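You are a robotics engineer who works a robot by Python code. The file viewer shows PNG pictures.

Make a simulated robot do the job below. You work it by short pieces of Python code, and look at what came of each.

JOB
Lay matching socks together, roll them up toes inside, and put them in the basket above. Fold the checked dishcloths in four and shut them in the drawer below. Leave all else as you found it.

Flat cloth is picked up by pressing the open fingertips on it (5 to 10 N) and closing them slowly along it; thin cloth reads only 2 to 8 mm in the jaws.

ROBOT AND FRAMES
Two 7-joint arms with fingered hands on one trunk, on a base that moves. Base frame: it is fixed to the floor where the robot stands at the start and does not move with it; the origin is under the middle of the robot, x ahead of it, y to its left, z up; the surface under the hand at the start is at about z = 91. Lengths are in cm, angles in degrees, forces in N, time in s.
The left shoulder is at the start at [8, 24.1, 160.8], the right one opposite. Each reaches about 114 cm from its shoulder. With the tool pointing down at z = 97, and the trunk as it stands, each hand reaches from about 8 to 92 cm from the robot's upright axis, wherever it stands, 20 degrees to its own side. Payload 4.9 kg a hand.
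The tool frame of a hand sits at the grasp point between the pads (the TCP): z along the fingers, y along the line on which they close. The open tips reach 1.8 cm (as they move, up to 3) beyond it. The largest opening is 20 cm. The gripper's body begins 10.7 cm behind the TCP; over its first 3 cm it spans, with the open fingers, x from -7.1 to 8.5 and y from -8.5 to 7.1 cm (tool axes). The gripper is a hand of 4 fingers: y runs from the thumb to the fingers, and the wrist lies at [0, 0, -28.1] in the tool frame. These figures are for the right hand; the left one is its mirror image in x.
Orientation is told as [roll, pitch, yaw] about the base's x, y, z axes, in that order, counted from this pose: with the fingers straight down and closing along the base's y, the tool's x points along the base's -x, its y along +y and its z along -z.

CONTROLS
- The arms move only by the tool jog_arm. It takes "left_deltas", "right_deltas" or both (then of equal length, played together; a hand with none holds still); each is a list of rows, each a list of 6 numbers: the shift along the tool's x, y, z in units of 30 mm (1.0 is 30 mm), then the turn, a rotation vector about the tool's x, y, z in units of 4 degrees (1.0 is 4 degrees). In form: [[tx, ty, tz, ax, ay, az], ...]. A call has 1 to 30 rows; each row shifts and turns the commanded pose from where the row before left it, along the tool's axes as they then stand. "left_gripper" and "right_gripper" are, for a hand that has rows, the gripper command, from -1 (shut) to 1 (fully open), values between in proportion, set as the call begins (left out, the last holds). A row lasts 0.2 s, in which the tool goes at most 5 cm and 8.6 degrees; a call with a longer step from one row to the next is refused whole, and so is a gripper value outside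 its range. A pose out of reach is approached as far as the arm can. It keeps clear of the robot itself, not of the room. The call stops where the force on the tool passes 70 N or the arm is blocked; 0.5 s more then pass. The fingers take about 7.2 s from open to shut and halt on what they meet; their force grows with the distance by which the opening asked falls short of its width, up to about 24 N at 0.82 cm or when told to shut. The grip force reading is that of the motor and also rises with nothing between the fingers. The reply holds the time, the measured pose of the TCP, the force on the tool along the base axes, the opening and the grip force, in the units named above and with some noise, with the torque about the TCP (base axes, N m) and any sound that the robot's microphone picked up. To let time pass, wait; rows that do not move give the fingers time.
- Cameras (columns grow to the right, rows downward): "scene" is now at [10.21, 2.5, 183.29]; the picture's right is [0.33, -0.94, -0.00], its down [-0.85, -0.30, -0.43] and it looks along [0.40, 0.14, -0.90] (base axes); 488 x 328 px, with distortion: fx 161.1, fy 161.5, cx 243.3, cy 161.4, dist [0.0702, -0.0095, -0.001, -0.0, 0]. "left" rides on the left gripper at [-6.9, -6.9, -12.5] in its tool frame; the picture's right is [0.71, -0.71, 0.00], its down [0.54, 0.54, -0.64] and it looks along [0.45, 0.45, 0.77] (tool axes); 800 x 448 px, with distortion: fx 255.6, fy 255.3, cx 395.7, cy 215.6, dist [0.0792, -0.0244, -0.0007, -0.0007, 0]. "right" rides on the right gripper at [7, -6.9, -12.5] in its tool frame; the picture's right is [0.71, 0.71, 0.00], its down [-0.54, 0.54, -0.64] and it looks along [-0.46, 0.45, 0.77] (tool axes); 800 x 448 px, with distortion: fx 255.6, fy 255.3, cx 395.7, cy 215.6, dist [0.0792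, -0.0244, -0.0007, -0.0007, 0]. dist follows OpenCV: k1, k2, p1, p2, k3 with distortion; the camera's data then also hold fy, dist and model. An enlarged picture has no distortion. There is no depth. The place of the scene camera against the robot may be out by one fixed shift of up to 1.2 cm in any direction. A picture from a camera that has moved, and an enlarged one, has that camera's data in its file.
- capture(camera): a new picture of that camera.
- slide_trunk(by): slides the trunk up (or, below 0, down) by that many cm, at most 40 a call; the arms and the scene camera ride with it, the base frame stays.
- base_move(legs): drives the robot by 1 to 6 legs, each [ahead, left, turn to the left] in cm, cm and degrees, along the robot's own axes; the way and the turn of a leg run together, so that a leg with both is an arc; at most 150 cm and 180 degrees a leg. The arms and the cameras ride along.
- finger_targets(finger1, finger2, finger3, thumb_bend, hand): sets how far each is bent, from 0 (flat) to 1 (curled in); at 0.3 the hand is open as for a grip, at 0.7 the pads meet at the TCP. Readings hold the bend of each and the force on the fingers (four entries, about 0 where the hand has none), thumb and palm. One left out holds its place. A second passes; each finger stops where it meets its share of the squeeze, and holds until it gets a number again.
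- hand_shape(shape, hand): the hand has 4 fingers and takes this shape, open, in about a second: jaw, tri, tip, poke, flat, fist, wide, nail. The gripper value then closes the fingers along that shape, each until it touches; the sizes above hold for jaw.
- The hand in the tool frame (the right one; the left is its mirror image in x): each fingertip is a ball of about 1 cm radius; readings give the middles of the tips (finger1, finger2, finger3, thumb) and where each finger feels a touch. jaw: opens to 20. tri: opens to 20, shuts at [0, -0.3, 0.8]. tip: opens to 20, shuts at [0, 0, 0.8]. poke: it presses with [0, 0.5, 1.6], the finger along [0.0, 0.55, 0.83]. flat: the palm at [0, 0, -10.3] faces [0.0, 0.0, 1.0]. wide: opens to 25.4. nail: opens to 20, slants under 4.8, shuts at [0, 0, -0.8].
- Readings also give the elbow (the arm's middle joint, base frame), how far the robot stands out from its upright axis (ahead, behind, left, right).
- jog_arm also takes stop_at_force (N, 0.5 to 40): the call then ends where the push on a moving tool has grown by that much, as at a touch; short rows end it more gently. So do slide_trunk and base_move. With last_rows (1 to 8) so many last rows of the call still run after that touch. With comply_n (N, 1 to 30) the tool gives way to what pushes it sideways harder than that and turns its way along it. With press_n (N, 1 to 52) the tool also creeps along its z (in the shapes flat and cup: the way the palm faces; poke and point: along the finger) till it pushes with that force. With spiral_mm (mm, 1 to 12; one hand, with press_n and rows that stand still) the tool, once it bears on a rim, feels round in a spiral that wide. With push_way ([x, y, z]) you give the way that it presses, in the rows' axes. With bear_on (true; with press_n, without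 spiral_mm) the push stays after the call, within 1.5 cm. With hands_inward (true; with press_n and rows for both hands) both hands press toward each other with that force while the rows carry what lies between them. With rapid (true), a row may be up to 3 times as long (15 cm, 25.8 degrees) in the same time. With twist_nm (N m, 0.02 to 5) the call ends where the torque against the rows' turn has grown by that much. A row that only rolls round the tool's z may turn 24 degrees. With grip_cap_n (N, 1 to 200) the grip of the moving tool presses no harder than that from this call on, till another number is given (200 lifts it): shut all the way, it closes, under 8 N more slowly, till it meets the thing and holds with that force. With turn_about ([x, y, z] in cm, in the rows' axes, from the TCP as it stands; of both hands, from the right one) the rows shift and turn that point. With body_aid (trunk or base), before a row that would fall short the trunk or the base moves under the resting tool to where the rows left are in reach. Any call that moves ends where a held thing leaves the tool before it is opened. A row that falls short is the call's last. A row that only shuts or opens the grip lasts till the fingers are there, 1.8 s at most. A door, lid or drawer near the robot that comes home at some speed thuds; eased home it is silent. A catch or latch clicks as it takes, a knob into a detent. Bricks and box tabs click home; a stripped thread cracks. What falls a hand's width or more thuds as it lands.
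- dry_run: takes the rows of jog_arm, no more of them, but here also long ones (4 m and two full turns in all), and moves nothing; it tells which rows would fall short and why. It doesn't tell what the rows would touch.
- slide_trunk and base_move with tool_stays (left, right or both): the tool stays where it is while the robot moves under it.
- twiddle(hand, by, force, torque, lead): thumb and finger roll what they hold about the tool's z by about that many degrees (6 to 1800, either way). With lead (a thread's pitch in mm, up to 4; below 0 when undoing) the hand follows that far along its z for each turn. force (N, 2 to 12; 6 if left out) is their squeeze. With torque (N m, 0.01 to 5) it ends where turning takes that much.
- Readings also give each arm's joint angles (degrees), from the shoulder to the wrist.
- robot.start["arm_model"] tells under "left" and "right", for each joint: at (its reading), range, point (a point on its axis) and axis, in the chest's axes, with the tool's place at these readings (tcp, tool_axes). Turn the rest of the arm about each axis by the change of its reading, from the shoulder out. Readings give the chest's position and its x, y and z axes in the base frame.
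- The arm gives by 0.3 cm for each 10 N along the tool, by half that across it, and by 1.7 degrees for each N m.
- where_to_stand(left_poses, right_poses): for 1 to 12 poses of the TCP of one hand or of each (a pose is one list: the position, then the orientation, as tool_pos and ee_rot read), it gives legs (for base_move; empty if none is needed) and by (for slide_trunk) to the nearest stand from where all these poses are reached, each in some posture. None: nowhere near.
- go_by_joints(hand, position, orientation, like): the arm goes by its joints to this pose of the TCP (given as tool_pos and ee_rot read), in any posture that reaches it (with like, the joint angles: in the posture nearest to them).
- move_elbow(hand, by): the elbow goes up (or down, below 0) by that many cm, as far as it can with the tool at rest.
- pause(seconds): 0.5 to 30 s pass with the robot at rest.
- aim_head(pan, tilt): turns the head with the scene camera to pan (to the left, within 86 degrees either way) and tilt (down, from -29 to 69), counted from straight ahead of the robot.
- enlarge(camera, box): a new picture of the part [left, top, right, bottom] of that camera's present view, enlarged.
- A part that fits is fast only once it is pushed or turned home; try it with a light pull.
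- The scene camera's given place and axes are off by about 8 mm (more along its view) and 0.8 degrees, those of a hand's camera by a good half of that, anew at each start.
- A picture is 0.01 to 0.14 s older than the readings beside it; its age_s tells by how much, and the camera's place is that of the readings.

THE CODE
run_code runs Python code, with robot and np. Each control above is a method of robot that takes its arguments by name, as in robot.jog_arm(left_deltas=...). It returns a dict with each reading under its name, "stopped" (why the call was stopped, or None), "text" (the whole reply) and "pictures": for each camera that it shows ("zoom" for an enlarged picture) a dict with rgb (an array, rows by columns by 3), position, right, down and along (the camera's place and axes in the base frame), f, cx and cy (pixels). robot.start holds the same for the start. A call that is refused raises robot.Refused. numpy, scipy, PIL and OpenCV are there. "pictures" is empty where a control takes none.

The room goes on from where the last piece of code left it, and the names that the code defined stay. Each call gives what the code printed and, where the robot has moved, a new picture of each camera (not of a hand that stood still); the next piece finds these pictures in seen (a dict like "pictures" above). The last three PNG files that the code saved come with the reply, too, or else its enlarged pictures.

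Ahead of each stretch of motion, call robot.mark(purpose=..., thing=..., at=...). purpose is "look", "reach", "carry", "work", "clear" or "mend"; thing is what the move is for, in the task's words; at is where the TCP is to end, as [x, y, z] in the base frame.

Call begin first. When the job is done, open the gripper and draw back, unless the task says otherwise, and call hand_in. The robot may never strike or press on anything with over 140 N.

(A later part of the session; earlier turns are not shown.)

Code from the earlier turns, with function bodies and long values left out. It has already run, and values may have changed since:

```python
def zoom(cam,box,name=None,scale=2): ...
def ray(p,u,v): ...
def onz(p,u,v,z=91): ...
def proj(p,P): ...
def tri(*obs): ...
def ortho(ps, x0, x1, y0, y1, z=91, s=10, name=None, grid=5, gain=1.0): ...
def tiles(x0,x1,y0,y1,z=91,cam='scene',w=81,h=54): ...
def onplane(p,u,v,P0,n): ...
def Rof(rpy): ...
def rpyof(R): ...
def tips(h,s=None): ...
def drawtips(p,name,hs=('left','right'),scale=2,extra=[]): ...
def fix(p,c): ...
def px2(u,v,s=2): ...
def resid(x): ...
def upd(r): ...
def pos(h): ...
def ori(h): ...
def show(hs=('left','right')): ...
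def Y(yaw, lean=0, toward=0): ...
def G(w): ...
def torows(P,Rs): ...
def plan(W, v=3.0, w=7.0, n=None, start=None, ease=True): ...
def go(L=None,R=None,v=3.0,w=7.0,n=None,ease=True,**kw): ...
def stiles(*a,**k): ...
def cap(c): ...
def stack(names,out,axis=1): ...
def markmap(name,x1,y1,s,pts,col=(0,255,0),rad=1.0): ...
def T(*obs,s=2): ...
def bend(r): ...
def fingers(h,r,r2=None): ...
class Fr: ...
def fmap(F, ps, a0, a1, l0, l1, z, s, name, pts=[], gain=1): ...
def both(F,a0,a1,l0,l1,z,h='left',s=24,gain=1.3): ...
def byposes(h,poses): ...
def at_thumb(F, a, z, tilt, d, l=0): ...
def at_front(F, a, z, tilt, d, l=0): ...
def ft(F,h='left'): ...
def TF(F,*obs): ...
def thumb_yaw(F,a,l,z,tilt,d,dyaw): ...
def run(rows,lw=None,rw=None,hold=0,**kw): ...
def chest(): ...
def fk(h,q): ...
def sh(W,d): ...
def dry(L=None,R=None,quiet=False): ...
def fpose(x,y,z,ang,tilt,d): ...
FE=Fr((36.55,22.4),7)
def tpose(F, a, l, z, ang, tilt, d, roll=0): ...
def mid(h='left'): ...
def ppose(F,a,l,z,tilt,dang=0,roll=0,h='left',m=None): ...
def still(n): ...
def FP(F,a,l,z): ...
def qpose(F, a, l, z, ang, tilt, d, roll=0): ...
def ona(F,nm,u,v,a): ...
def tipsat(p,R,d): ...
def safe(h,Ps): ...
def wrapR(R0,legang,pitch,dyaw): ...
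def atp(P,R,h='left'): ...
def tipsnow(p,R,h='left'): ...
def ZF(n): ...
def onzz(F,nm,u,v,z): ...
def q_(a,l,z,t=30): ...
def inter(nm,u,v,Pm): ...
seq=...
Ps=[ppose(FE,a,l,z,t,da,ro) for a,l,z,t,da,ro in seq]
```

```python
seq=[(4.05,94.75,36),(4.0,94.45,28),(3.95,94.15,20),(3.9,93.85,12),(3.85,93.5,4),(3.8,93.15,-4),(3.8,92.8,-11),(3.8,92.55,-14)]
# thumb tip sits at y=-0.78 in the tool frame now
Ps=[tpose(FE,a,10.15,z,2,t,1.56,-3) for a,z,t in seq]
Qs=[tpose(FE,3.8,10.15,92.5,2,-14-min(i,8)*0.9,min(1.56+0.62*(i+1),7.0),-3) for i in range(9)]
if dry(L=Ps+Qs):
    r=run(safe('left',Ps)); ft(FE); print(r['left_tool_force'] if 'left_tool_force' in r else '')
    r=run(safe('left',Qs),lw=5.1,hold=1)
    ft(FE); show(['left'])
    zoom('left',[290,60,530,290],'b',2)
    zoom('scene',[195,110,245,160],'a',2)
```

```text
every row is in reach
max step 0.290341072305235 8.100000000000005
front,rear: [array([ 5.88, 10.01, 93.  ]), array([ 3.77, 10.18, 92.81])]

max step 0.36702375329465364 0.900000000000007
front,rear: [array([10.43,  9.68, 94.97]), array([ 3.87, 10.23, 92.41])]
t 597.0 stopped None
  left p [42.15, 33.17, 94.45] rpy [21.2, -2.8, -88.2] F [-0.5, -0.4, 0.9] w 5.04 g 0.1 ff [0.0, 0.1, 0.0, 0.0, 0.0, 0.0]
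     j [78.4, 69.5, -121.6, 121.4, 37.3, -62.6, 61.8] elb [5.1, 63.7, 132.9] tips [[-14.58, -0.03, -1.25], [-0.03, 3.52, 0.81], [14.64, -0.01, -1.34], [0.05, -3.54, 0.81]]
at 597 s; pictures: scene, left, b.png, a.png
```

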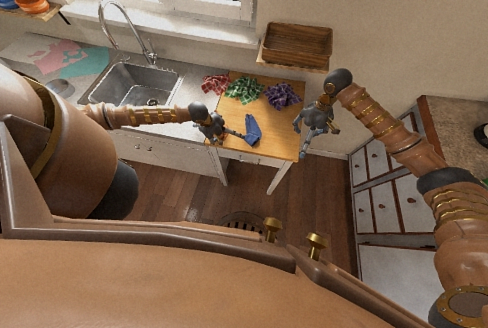

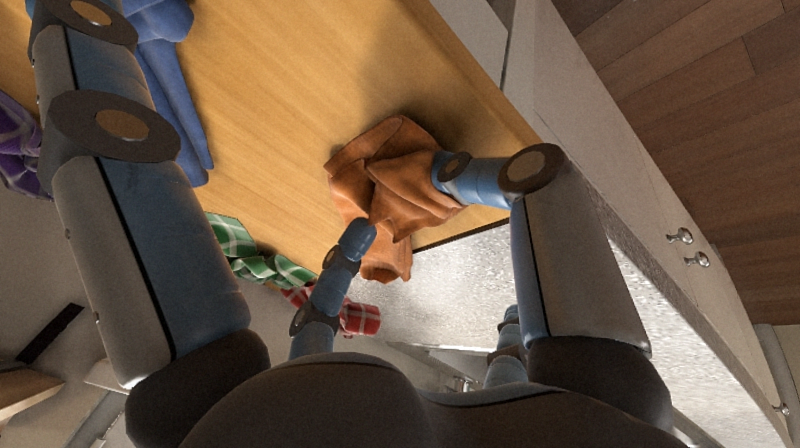

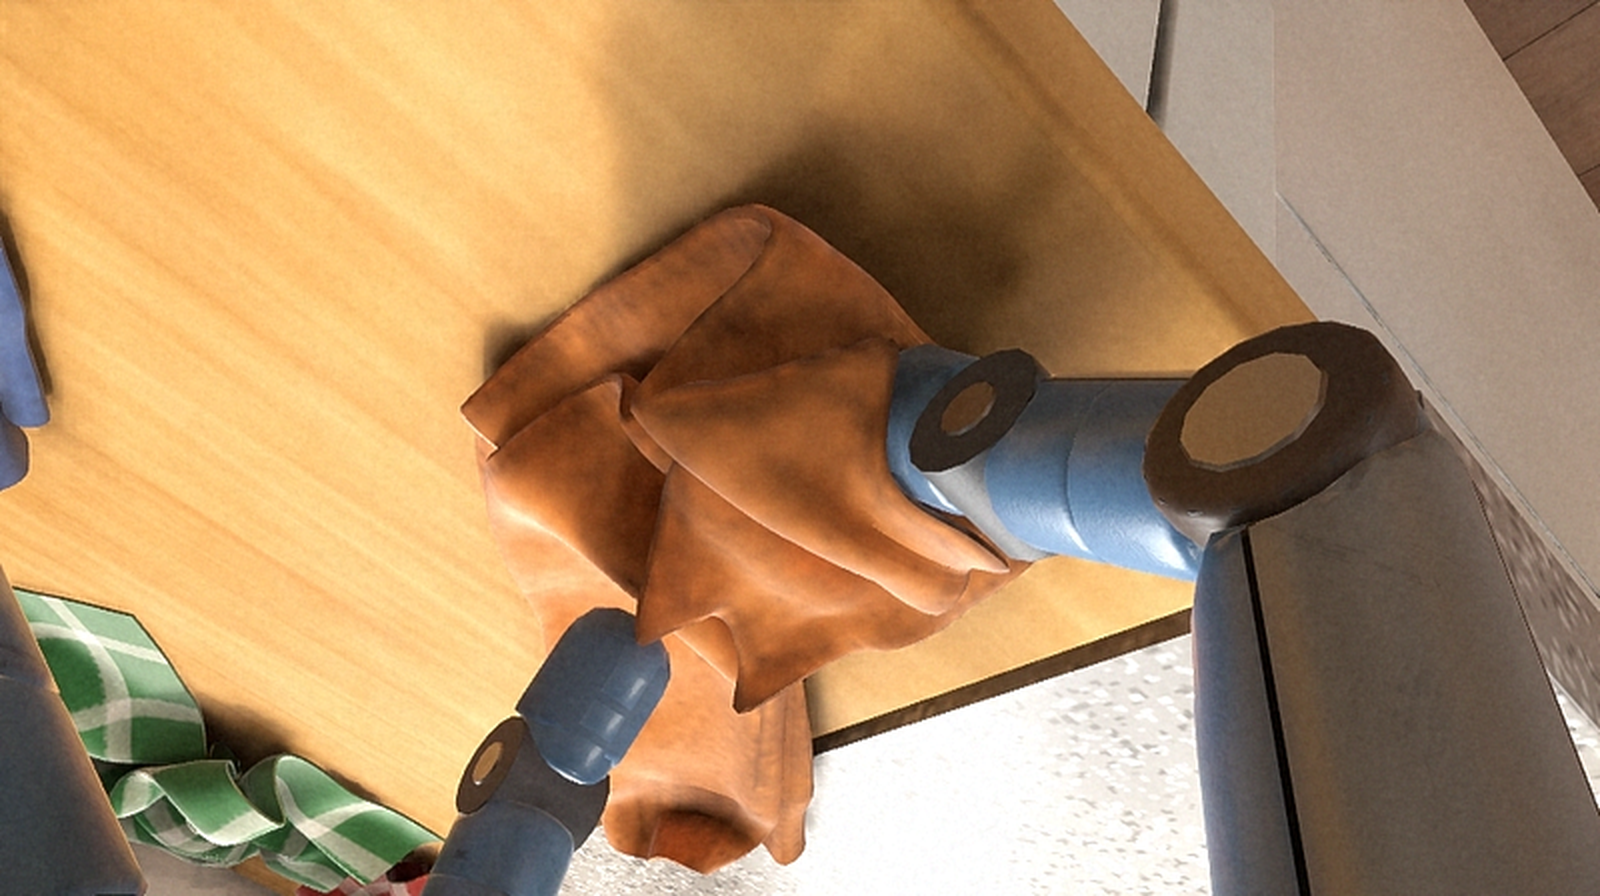

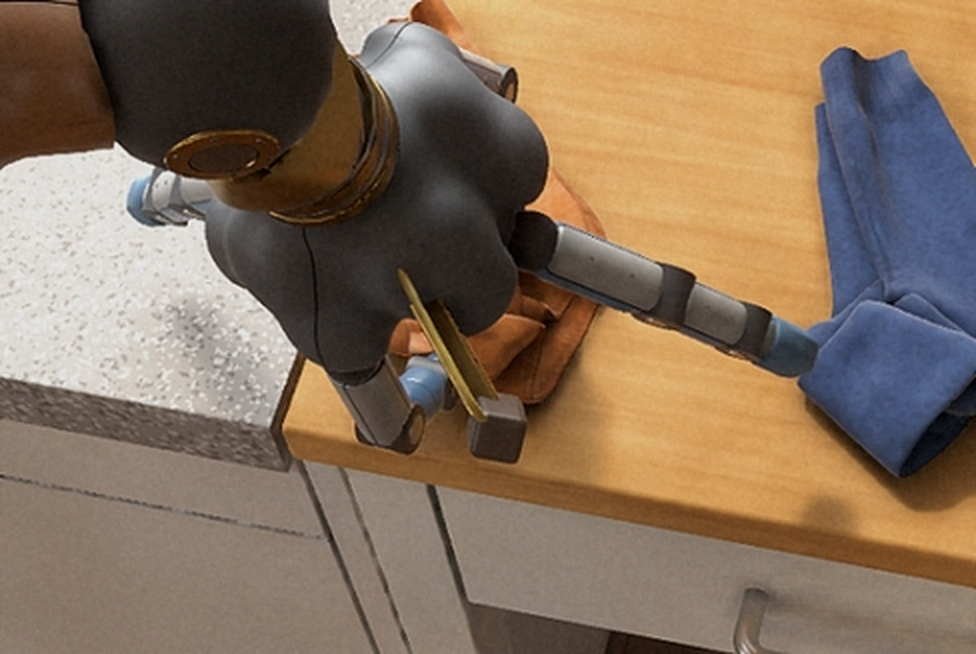

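```python
print('fold R',TF(FE,('b',755,205),('a',538,404)))
print('L lobe R',TF(FE,('b',635,405),('a',548,322)))
print('wrinkle',TF(FE,('b',462,408),('a',603,305)))
print('U1',[np.round(onzz(FE,'b',645,640,z),1) for z in (93.5,94.5,95.5)])
print('U2',[np.round(onzz(FE,'b',740,710,z),1) for z in (93.5,94.5,95.5)])
print('L1',[np.round(onzz(FE,'b',890,340,z),1) for z in (92,92.5,93)])
print('L2',[np.round(onzz(FE,'b',1005,570,z),1) for z in (92.5,93.5,94.5)])
zoom('left',[360,110,480,210],'c',2)
zoom('scene',[208,130,230,148],'d',2)
```

```text
fold R (array([ 3.39,  6.41, 91.75]), [0.38, 0.38])
L lobe R (array([ 6.27,  6.73, 93.52]), [0.45, 0.45])
wrinkle (array([ 7.25,  4.62, 94.46]), [0.71, 0.71])
U1 [array([11.6, 10.8, 93.5]), array([10. , 10.2, 94.5]), array([ 8.5,  9.6, 95.5])]
U2 [array([11.8, 13.5, 93.5]), array([10.2, 12.6, 94.5]), array([ 8.6, 11.8, 95.5])]
L1 [array([ 3.6,  9.4, 92. ]), array([ 3.3,  9.2, 92.5]), array([ 3.,  9., 93.])]
L2 [array([ 5.1, 13.7, 92.5]), array([ 4.2, 12.9, 93.5]), array([ 3.4, 12.1, 94.5])]
at 597 s; pictures: c.png, d.png
```

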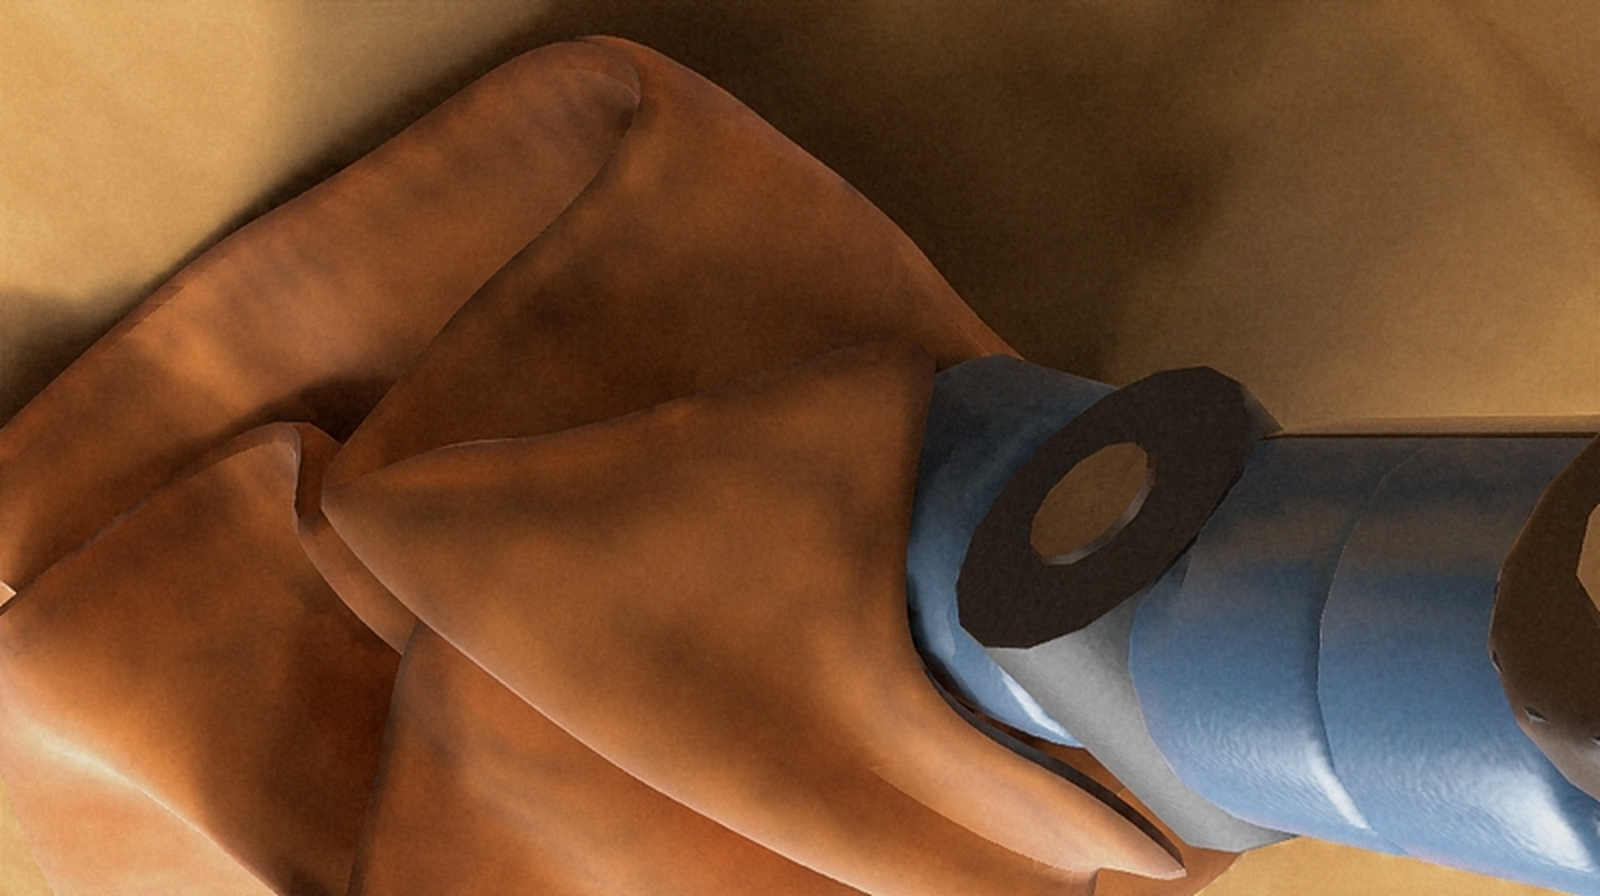

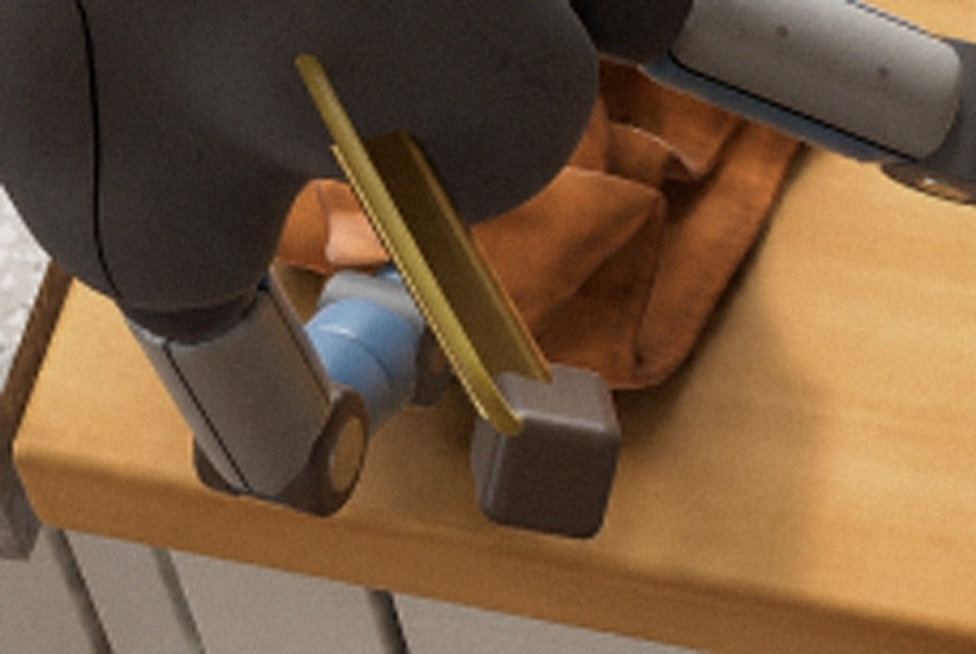

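```python
seq=[(3.9,93.1),(4.15,93.7),(4.7,94.2),(5.4,94.5),(6.2,94.55),(6.9,94.4),(7.4,94.0),(7.6,93.5)]
Ps=[tpose(FE,a,10.4,z,2,-21,7.0,-3) for a,z in seq]
if dry(L=Ps):
    robot.mark(purpose='work',thing='orange socks',at=list(Ps[-1][0]))
    r=run(safe('left',Ps),hold=1)
    ft(FE); show(['left'])
    zoom('left',[290,60,530,290],'b',2)
    zoom('scene',[195,110,245,160],'a',2)
```

```text
every row is in reach
max step 0.8015609770940634 0.3405179011388066
front,rear: [array([14.13,  9.99, 96.07]), array([ 7.57, 10.45, 93.51])]
t 599.1 stopped None
  left p [45.79, 33.89, 95.55] rpy [21.3, -3.4, -87.7] F [-1.2, -0.9, 1.3] w 5.04 g 0.0 ff [0.0, 0.0, 0.0, 0.1, 0.0, 0.0]
     j [75.4, 70.6, -118.0, 117.5, 41.8, -61.5, 60.1] elb [7.3, 63.4, 133.8] tips [[-14.58, -0.03, -1.25], [-0.03, 3.52, 0.81], [14.64, -0.01, -1.34], [0.05, -3.54, 0.81]]
at 599 s; pictures: scene, left, b.png, a.png
```

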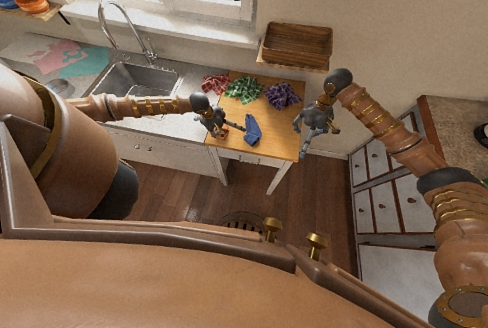

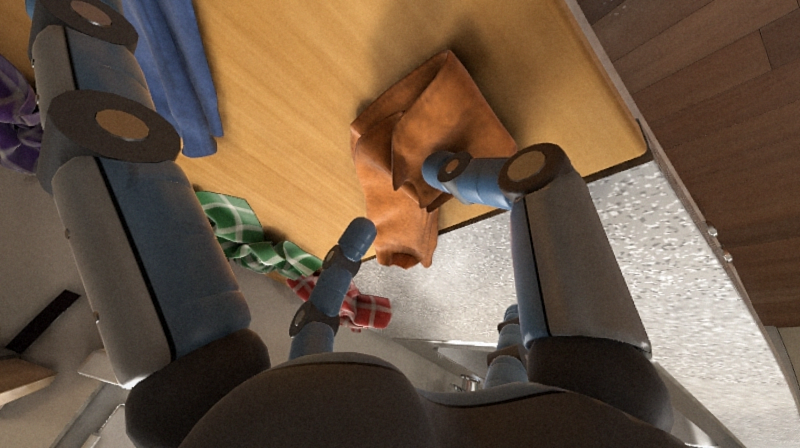

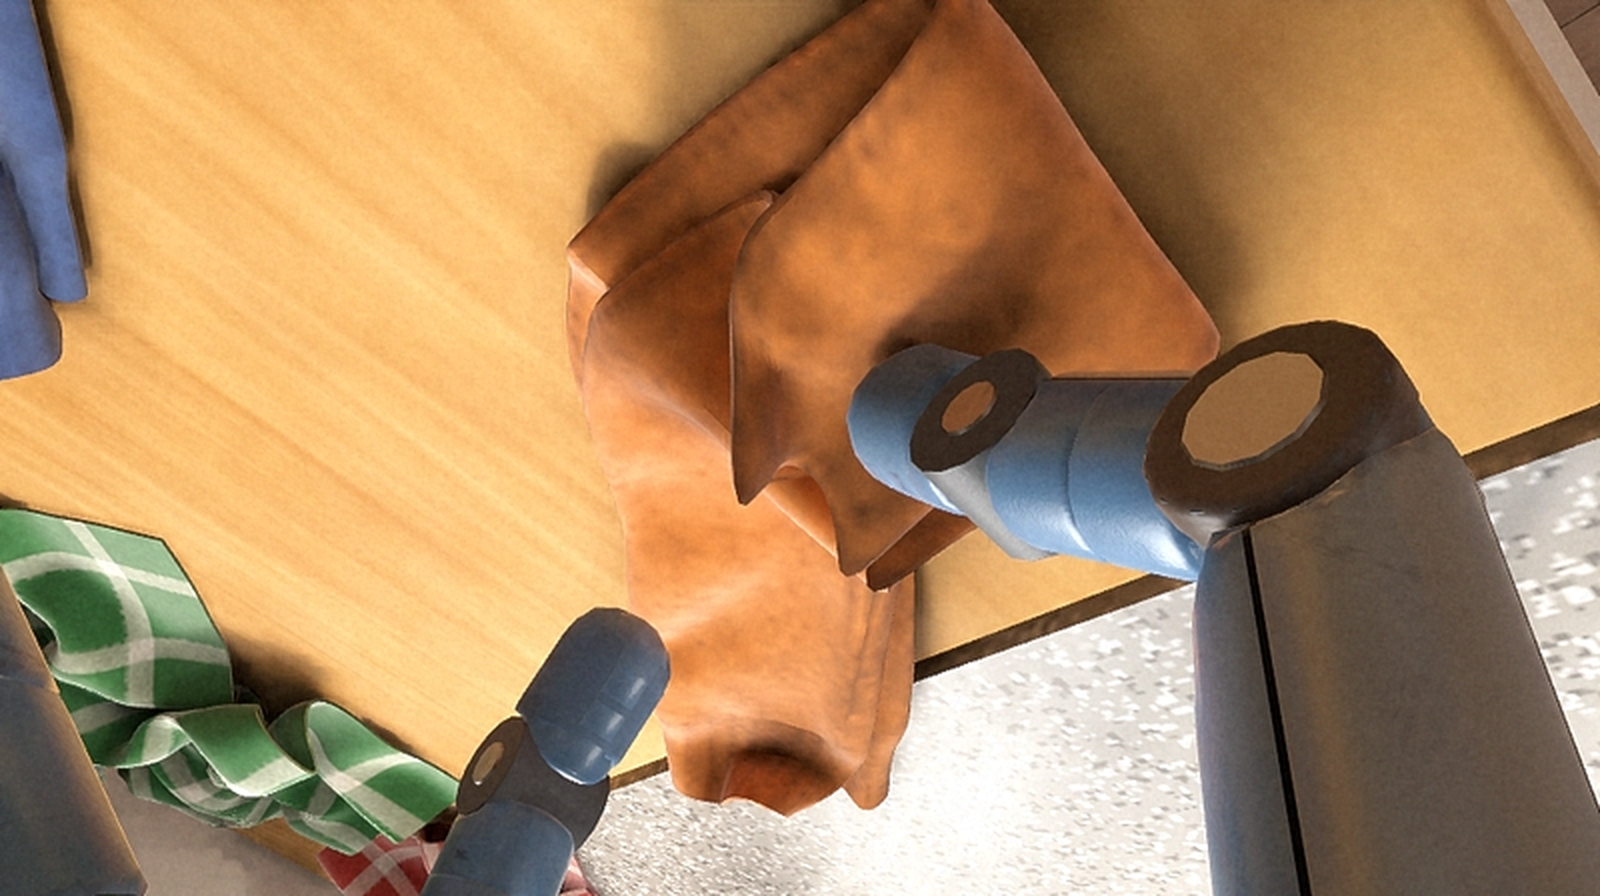

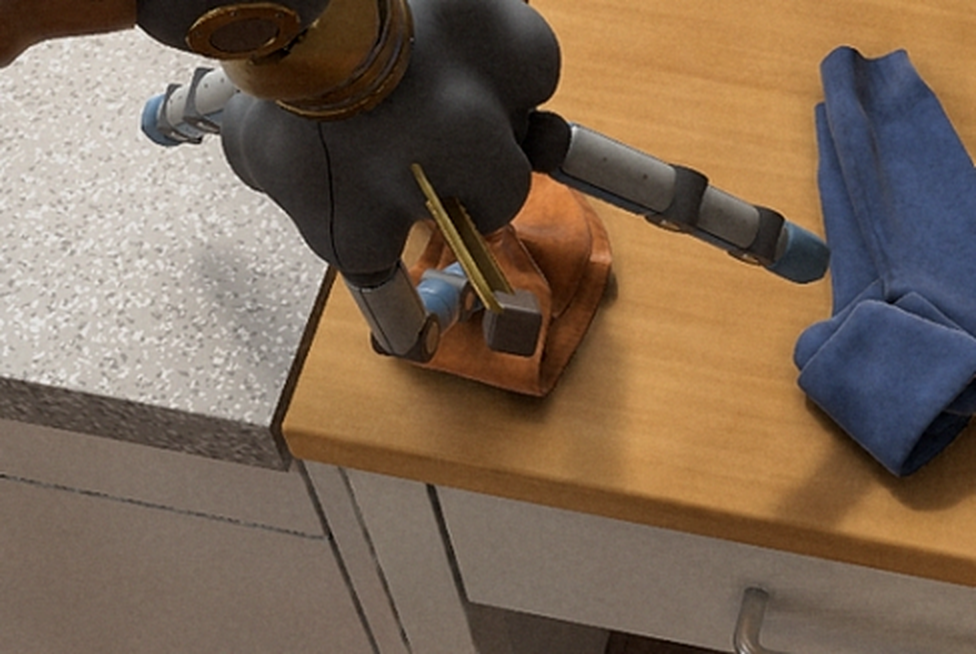

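```python
seq=[(7.6,94.2,-22),(7.5,94.9,-24),(7.0,95.4,-26)]
Ps=[tpose(FE,a,10.4,z,2,t,7.0,-2) for a,z,t in seq]
if dry(L=Ps):
    robot.mark(purpose='reach',thing='first fold of the orange socks',at=list(qpose(FE,6.9,9.9,92.6,0,-39,11,3)[0]))
    r=run(safe('left',Ps),hold=1)
    ft(FE); 
    zoom('left',[290,30,530,260],'b',2)
    zoom('scene',[195,110,245,160],'a',2)
```

```text
every row is in reach
max step 0.831208603950039 2.000000000000009
front,rear: [array([13.31,  9.89, 98.42]), array([ 6.97, 10.46, 95.35])]
at 600 s; pictures: scene, left, b.png, a.png
```

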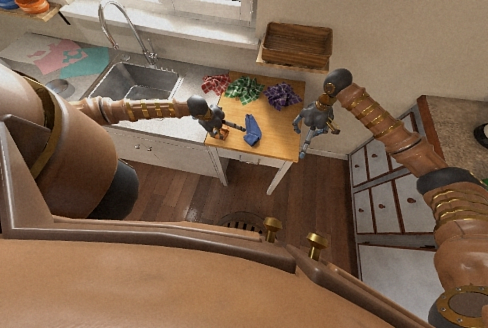

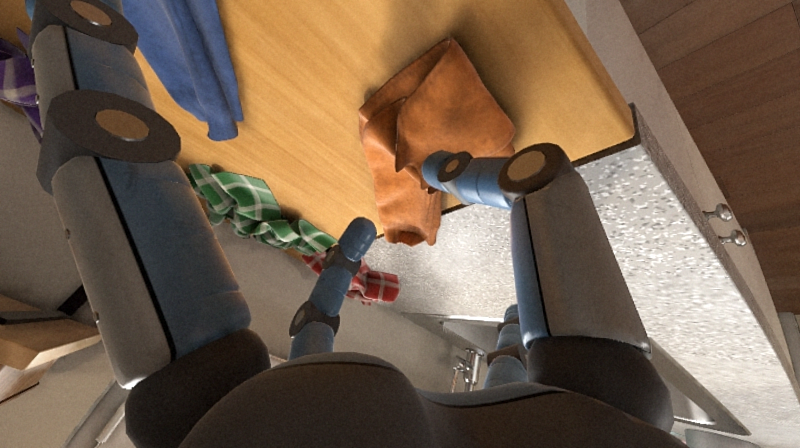

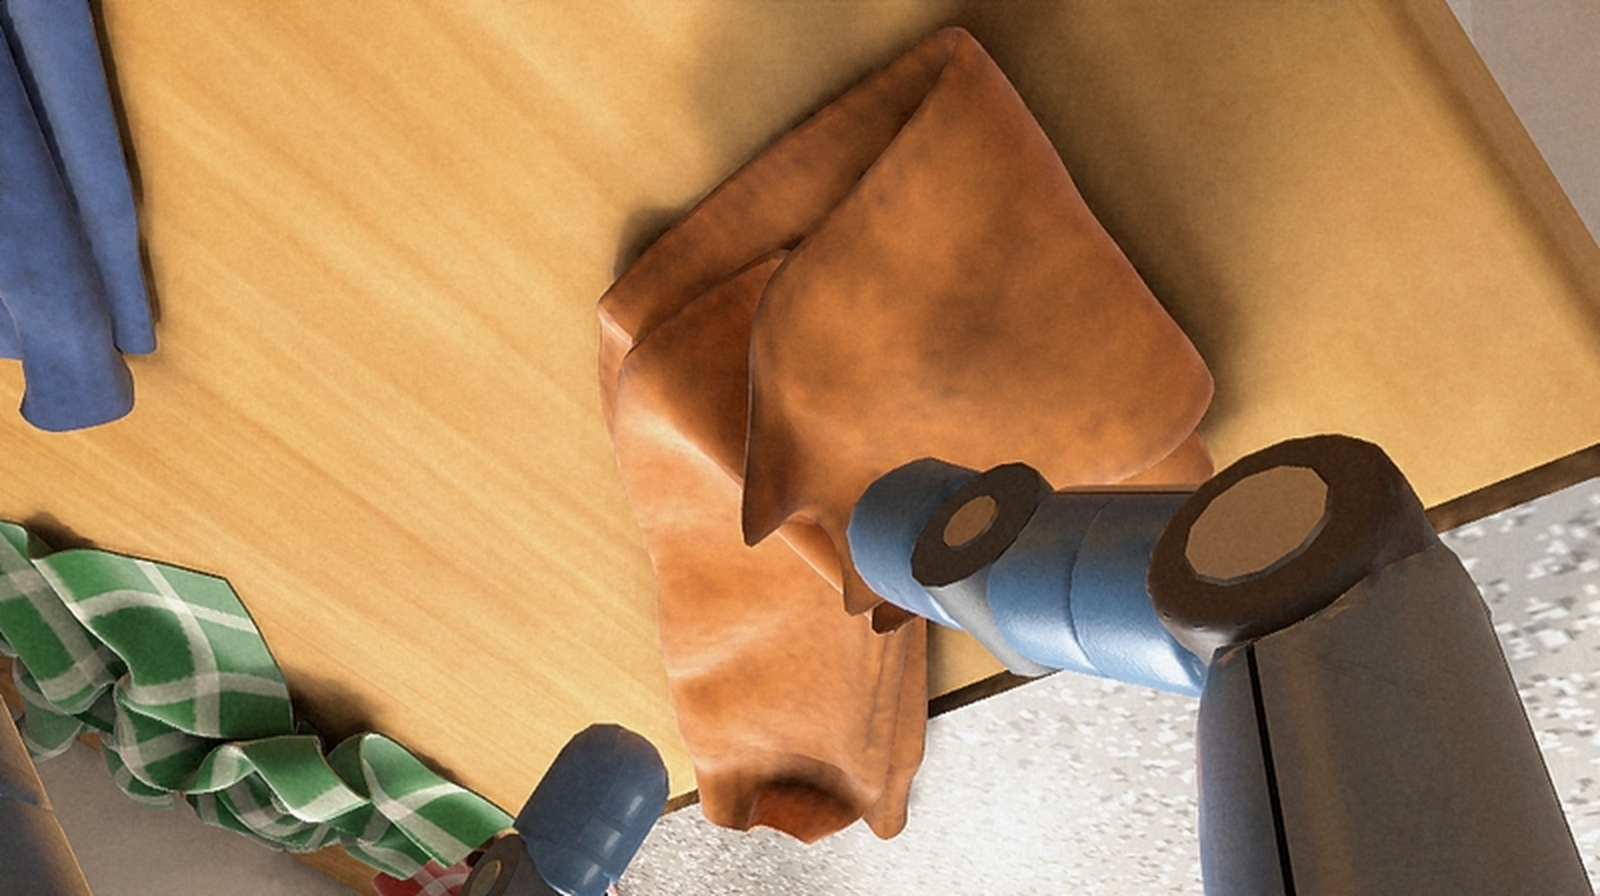

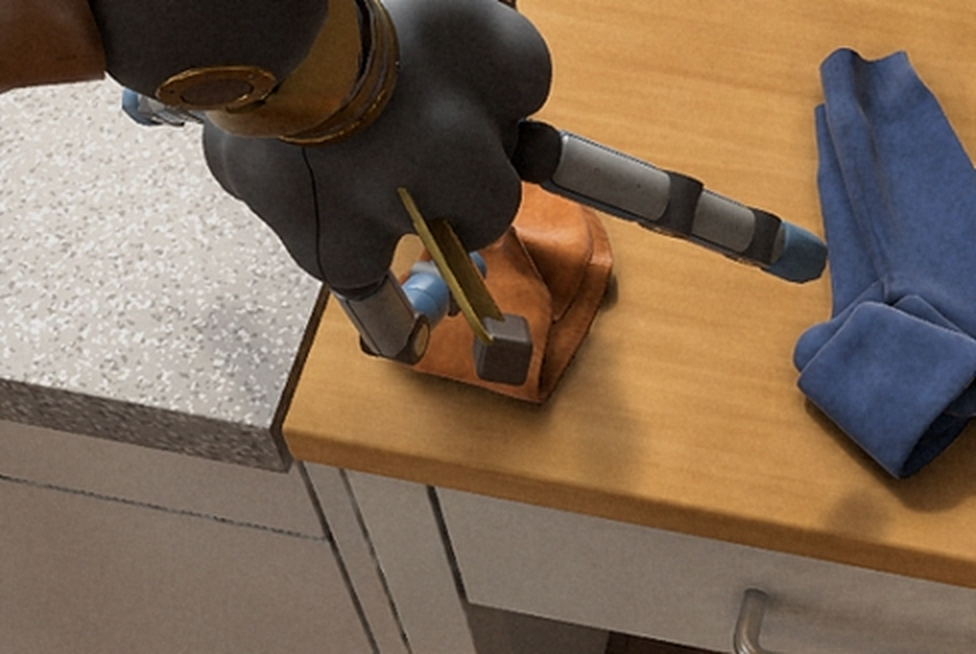

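```python
print('fold R',TF(FE,('b',955,30),('a',540,402)))
print('L1',TF(FE,('b',748,545),('a',513,228)))
print('fold L',[np.round(onzz(FE,'b',1213,380,z),1) for z in (91.6,92.1,92.6)])
print('U left',[np.round(onzz(FE,'b',1213,465,z),1) for z in (91.6,92.1,92.6)])
both(FE,-2,26,0,24,92.8)
for hd,t,ro in ((0,-40,3),(0,-40,0),(3,-42,0)):
    print(hd,t,ro); dry(L=[tpose(FE,-2,10.8,95.5,hd,-35,10,ro),qpose(FE,6.6,9.8,92.5,hd,t,10.8,ro),qpose(FE,1,10,92.5,hd,t,10.8,ro)])
```

```text
fold R (array([ 6.03,  7.37, 86.8 ]), [0.06, 0.06])
L1 (array([ 8.75,  8.56, 96.25]), [0.36, 0.36])
fold L [array([ 4.3, 13.1, 91.6]), array([ 4.1, 12.8, 92.1]), array([ 3.9, 12.5, 92.6])]
U left [array([ 5.2, 14.5, 91.6]), array([ 5. , 14.1, 92.1]), array([ 4.7, 13.8, 92.6])]
0 -40 3
every row is in reach
0 -40 0
every row is in reach
3 -42 0
left hand would fall short: row 8 (row 8: joint 1, 3 at its end (1 is at the shoulder); short by 0.9 cm and 0.0 degrees; another posture of the arm reaches the last pose; with body_aid the robot looks for a place from which the rows are in reach)
at 600 s; pictures: scene, o.png
```

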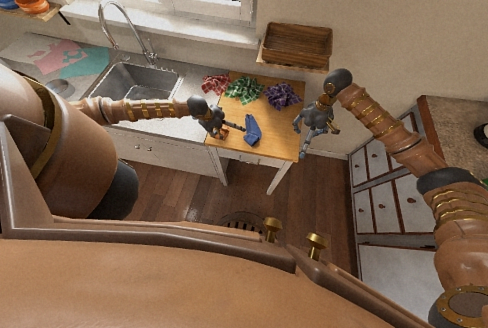

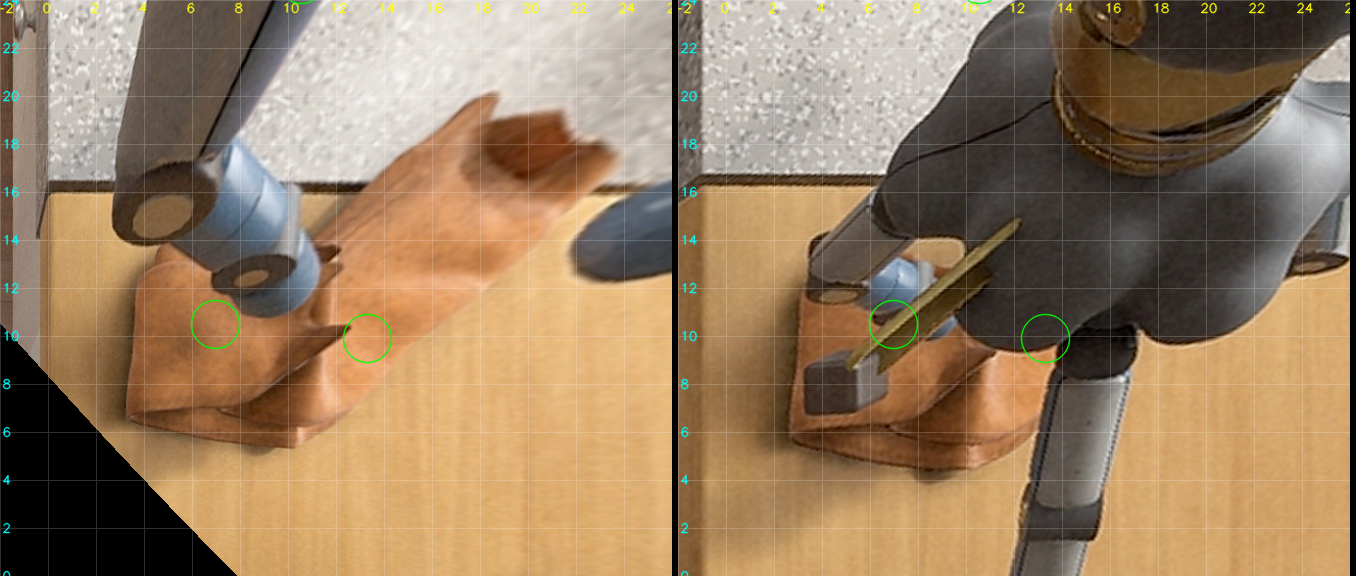

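```python
def spares(p,R,F=None):
    F=F or FE
    return [np.round(F.of(p+R@np.array([s*14.6,0,-1.3])),1) for s in (-1,1)]
W=[(tpose(FE,1.5,10.9,95.3,0,-24,8.6,0)),qpose(FE,7.3,10.2,96.8,0,-22,9.6,0),qpose(FE,7.3,10.2,94.3,0,-22,9.6,0),qpose(FE,7.3,10.2,92.9,0,-22,9.6,0)]
for p,R in W: print(spares(p,R),np.round(FE.of(p+R@np.array([0,-4.8,0.8])),1))
rows=plan({'left':W},1.6,7)
print(len(rows['left']))
for p,R in plan.poses['left']: print(np.round(FE.of(p+R@np.array([0,-4.8,0.8])),1),np.round(FE.of(p+R@np.array([0,4.8,0.8])),1))
```

```text
[array([ 2.8, -4. , 99. ]), array([ 6.3, 25. , 99. ])] [ 1.  11.  95.1]
[array([ 0.3, -3.7, 96.9]), array([ 3.9, 25.3, 96.9])] [-1.5 11.3 93.2]
[array([ 0.3, -3.7, 94.4]), array([ 3.9, 25.3, 94.4])] [-1.5 11.3 90.7]
[array([ 0.3, -3.7, 93. ]), array([ 3.9, 25.3, 93. ])] [-1.5 11.3 89.3]
10
Traceback (most recent call last):
  File "code234", line 8, in <module>
    for p,R in plan.poses['left']: print(np.round(FE.of(p+R@np.array([0,-4.8,0.8])),1),np.round(FE.of(p+R@np.array([0,4.8,0.8])),1))
        ^^^
ValueError: too many values to unpack (expected 2)
at 600 s; pictures: none, as the robot has not moved
```

```python
W2=W[:3]+[qpose(FE,7.3,10.2,93.0,0,-22,9.6,0),qpose(FE,7.3,10.2,92.45,0,-22,9.6,0)]
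if dry(L=W2):
    robot.mark(purpose='reach',thing='first fold of the orange socks',at=list(W2[-1][0]))
    r=go(L=W2,v=1.5,lw=7.7,hold=2)
    ft(FE); show(['left'])
    zoom('left',[290,60,530,290],'b',2)
    zoom('scene',[195,110,245,160],'a',2)
```

```text
every row is in reach
front,rear: [array([ 7.49, 10.21, 92.67]), array([-1.49, 11.21, 88.95])]
t 603.1 stopped None
  left p [37.85, 33.33, 91.56] rpy [22.8, -0.1, -89.9] F [-1.7, 0.7, 5.6] w 7.77 g 0.0 ff [0.0, 0.0, 0.0, 0.1, 0.1, 0.1]
     j [82.2, 67.9, -128.8, 124.1, 27.3, -62.6, 63.8] elb [2.0, 63.7, 131.4] tips [[-14.58, -0.03, -1.25], [0.11, 4.94, 0.87], [14.64, -0.01, -1.34], [0.03, -4.83, 0.8]]
at 603 s; pictures: scene, left, b.png, a.png
```

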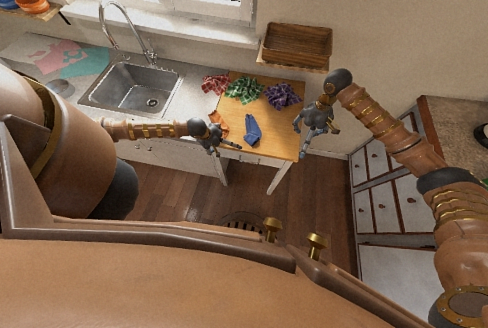

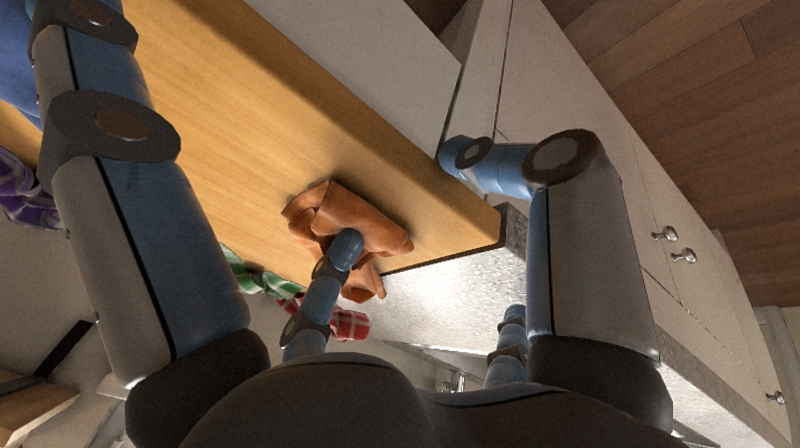

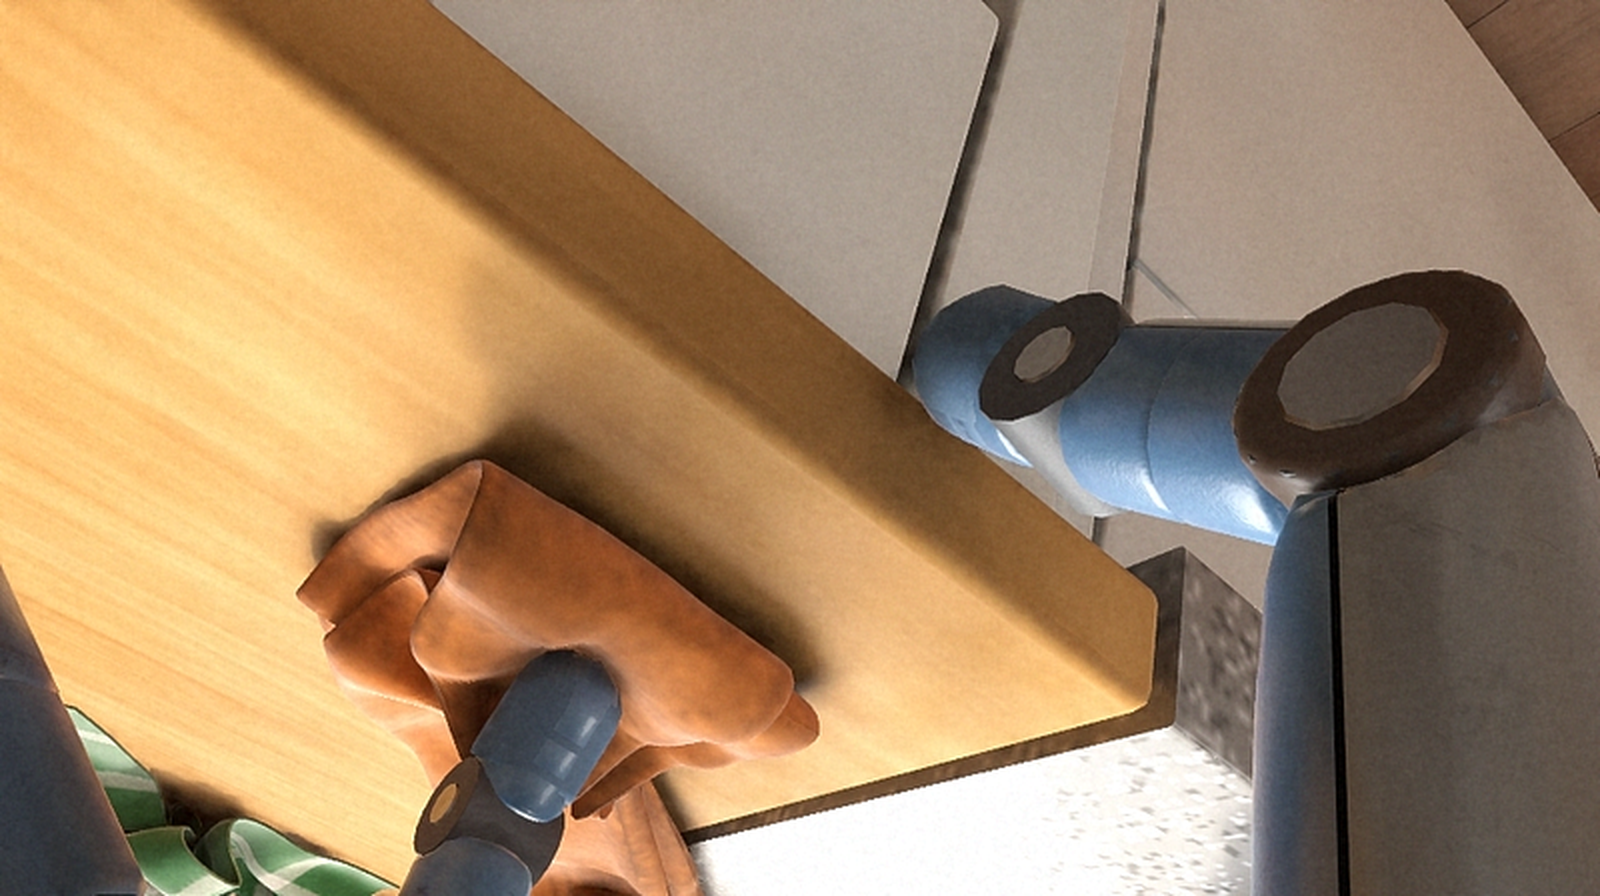

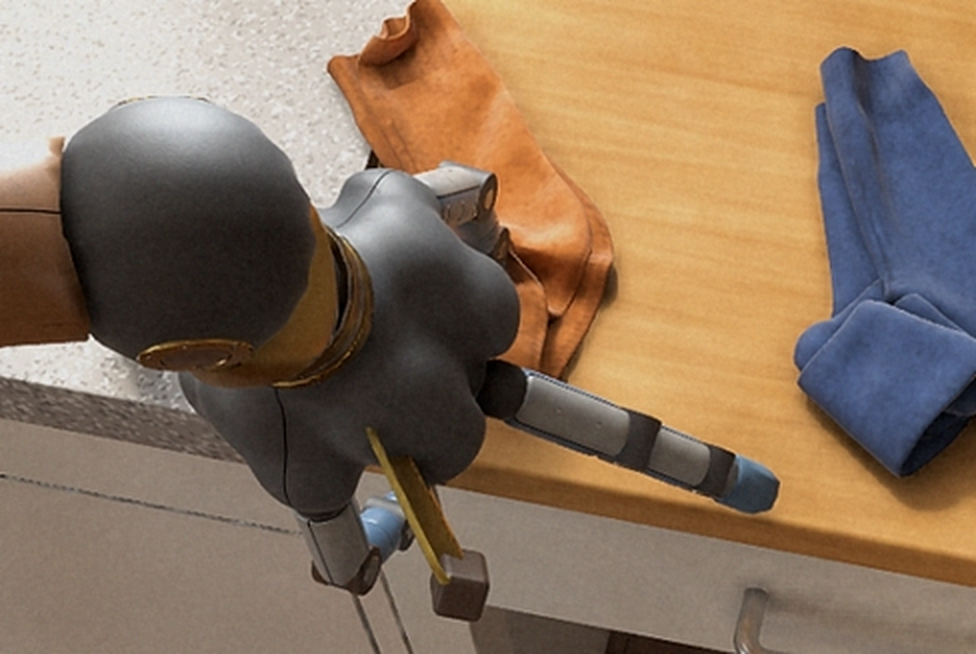

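```python
A_=[6.9,6.0,5.0,4.0,3.0,2.1,1.4,1.1]
Ps=[qpose(FE,a,10.2+(7.3-a)*0.09,92.48,0,-22-0.6*i,9.6,0) for i,a in enumerate(A_)]
Qs=[qpose(FE,1.1,10.76,92.45,0,min(-26.5,max(-26.5-1.2*(i+1),-37)),9.6-0.55*(i+1),0) for i in range(9)]
for p,R in Qs[::2]: print(spares(p,R))
if dry(L=Ps+Qs):
    robot.mark(purpose='work',thing='orange socks',at=list(Qs[-1][0]))
    r=run(safe('left',Ps)); ft(FE)
    zoom('left',[290,60,530,290],'c',2)
    if not r['bad']:
        r=run(safe('left',Qs),lw=2.75,hold=1)
    ft(FE); show(['left'])
    zoom('left',[290,60,530,290],'b',2)
    zoom('scene',[195,110,245,160],'a',2)
```

```text
[array([-5.6, -3.1, 92.2]), array([-2.1, 25.9, 92.2])]
[array([-5.1, -3.2, 92.3]), array([-1.6, 25.8, 92.3])]
[array([-4.7, -3.2, 92.4]), array([-1.1, 25.7, 92.4])]
[array([-4.2, -3.3, 92.5]), array([-0.7, 25.7, 92.5])]
[array([-3.8, -3.4, 92.7]), array([-0.2, 25.6, 92.7])]
every row is in reach
max step 0.9934431310439271 0.8124895684718083
front,rear: [array([ 1.13, 10.74, 92.68]), array([-7.44, 11.8 , 88.47])]
max step 0.34773083106895963 1.7148147811465073
front,rear: [array([ 1.28, 10.68, 92.66]), array([-2.29, 11.19, 90.14])]
t 607.5 stopped None
  left p [33.94, 33.25, 91.49] rpy [36.8, 0.1, -89.8] F [0.4, -1.3, 2.9] w 3.55 g 1.1 ff [0.0, 0.1, 0.0, 0.0, 0.0, 0.1]
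     j [96.8, 63.7, -140.9, 129.5, 0.5, -56.7, 68.1] elb [-8.6, 62.8, 127.9] tips [[-13.89, -0.07, -0.72], [-0.1, 2.77, 0.61], [14.03, -0.01, -0.81], [-0.02, -1.63, 0.47]]
at 608 s; pictures: scene, left, c.png, b.png, a.png
```

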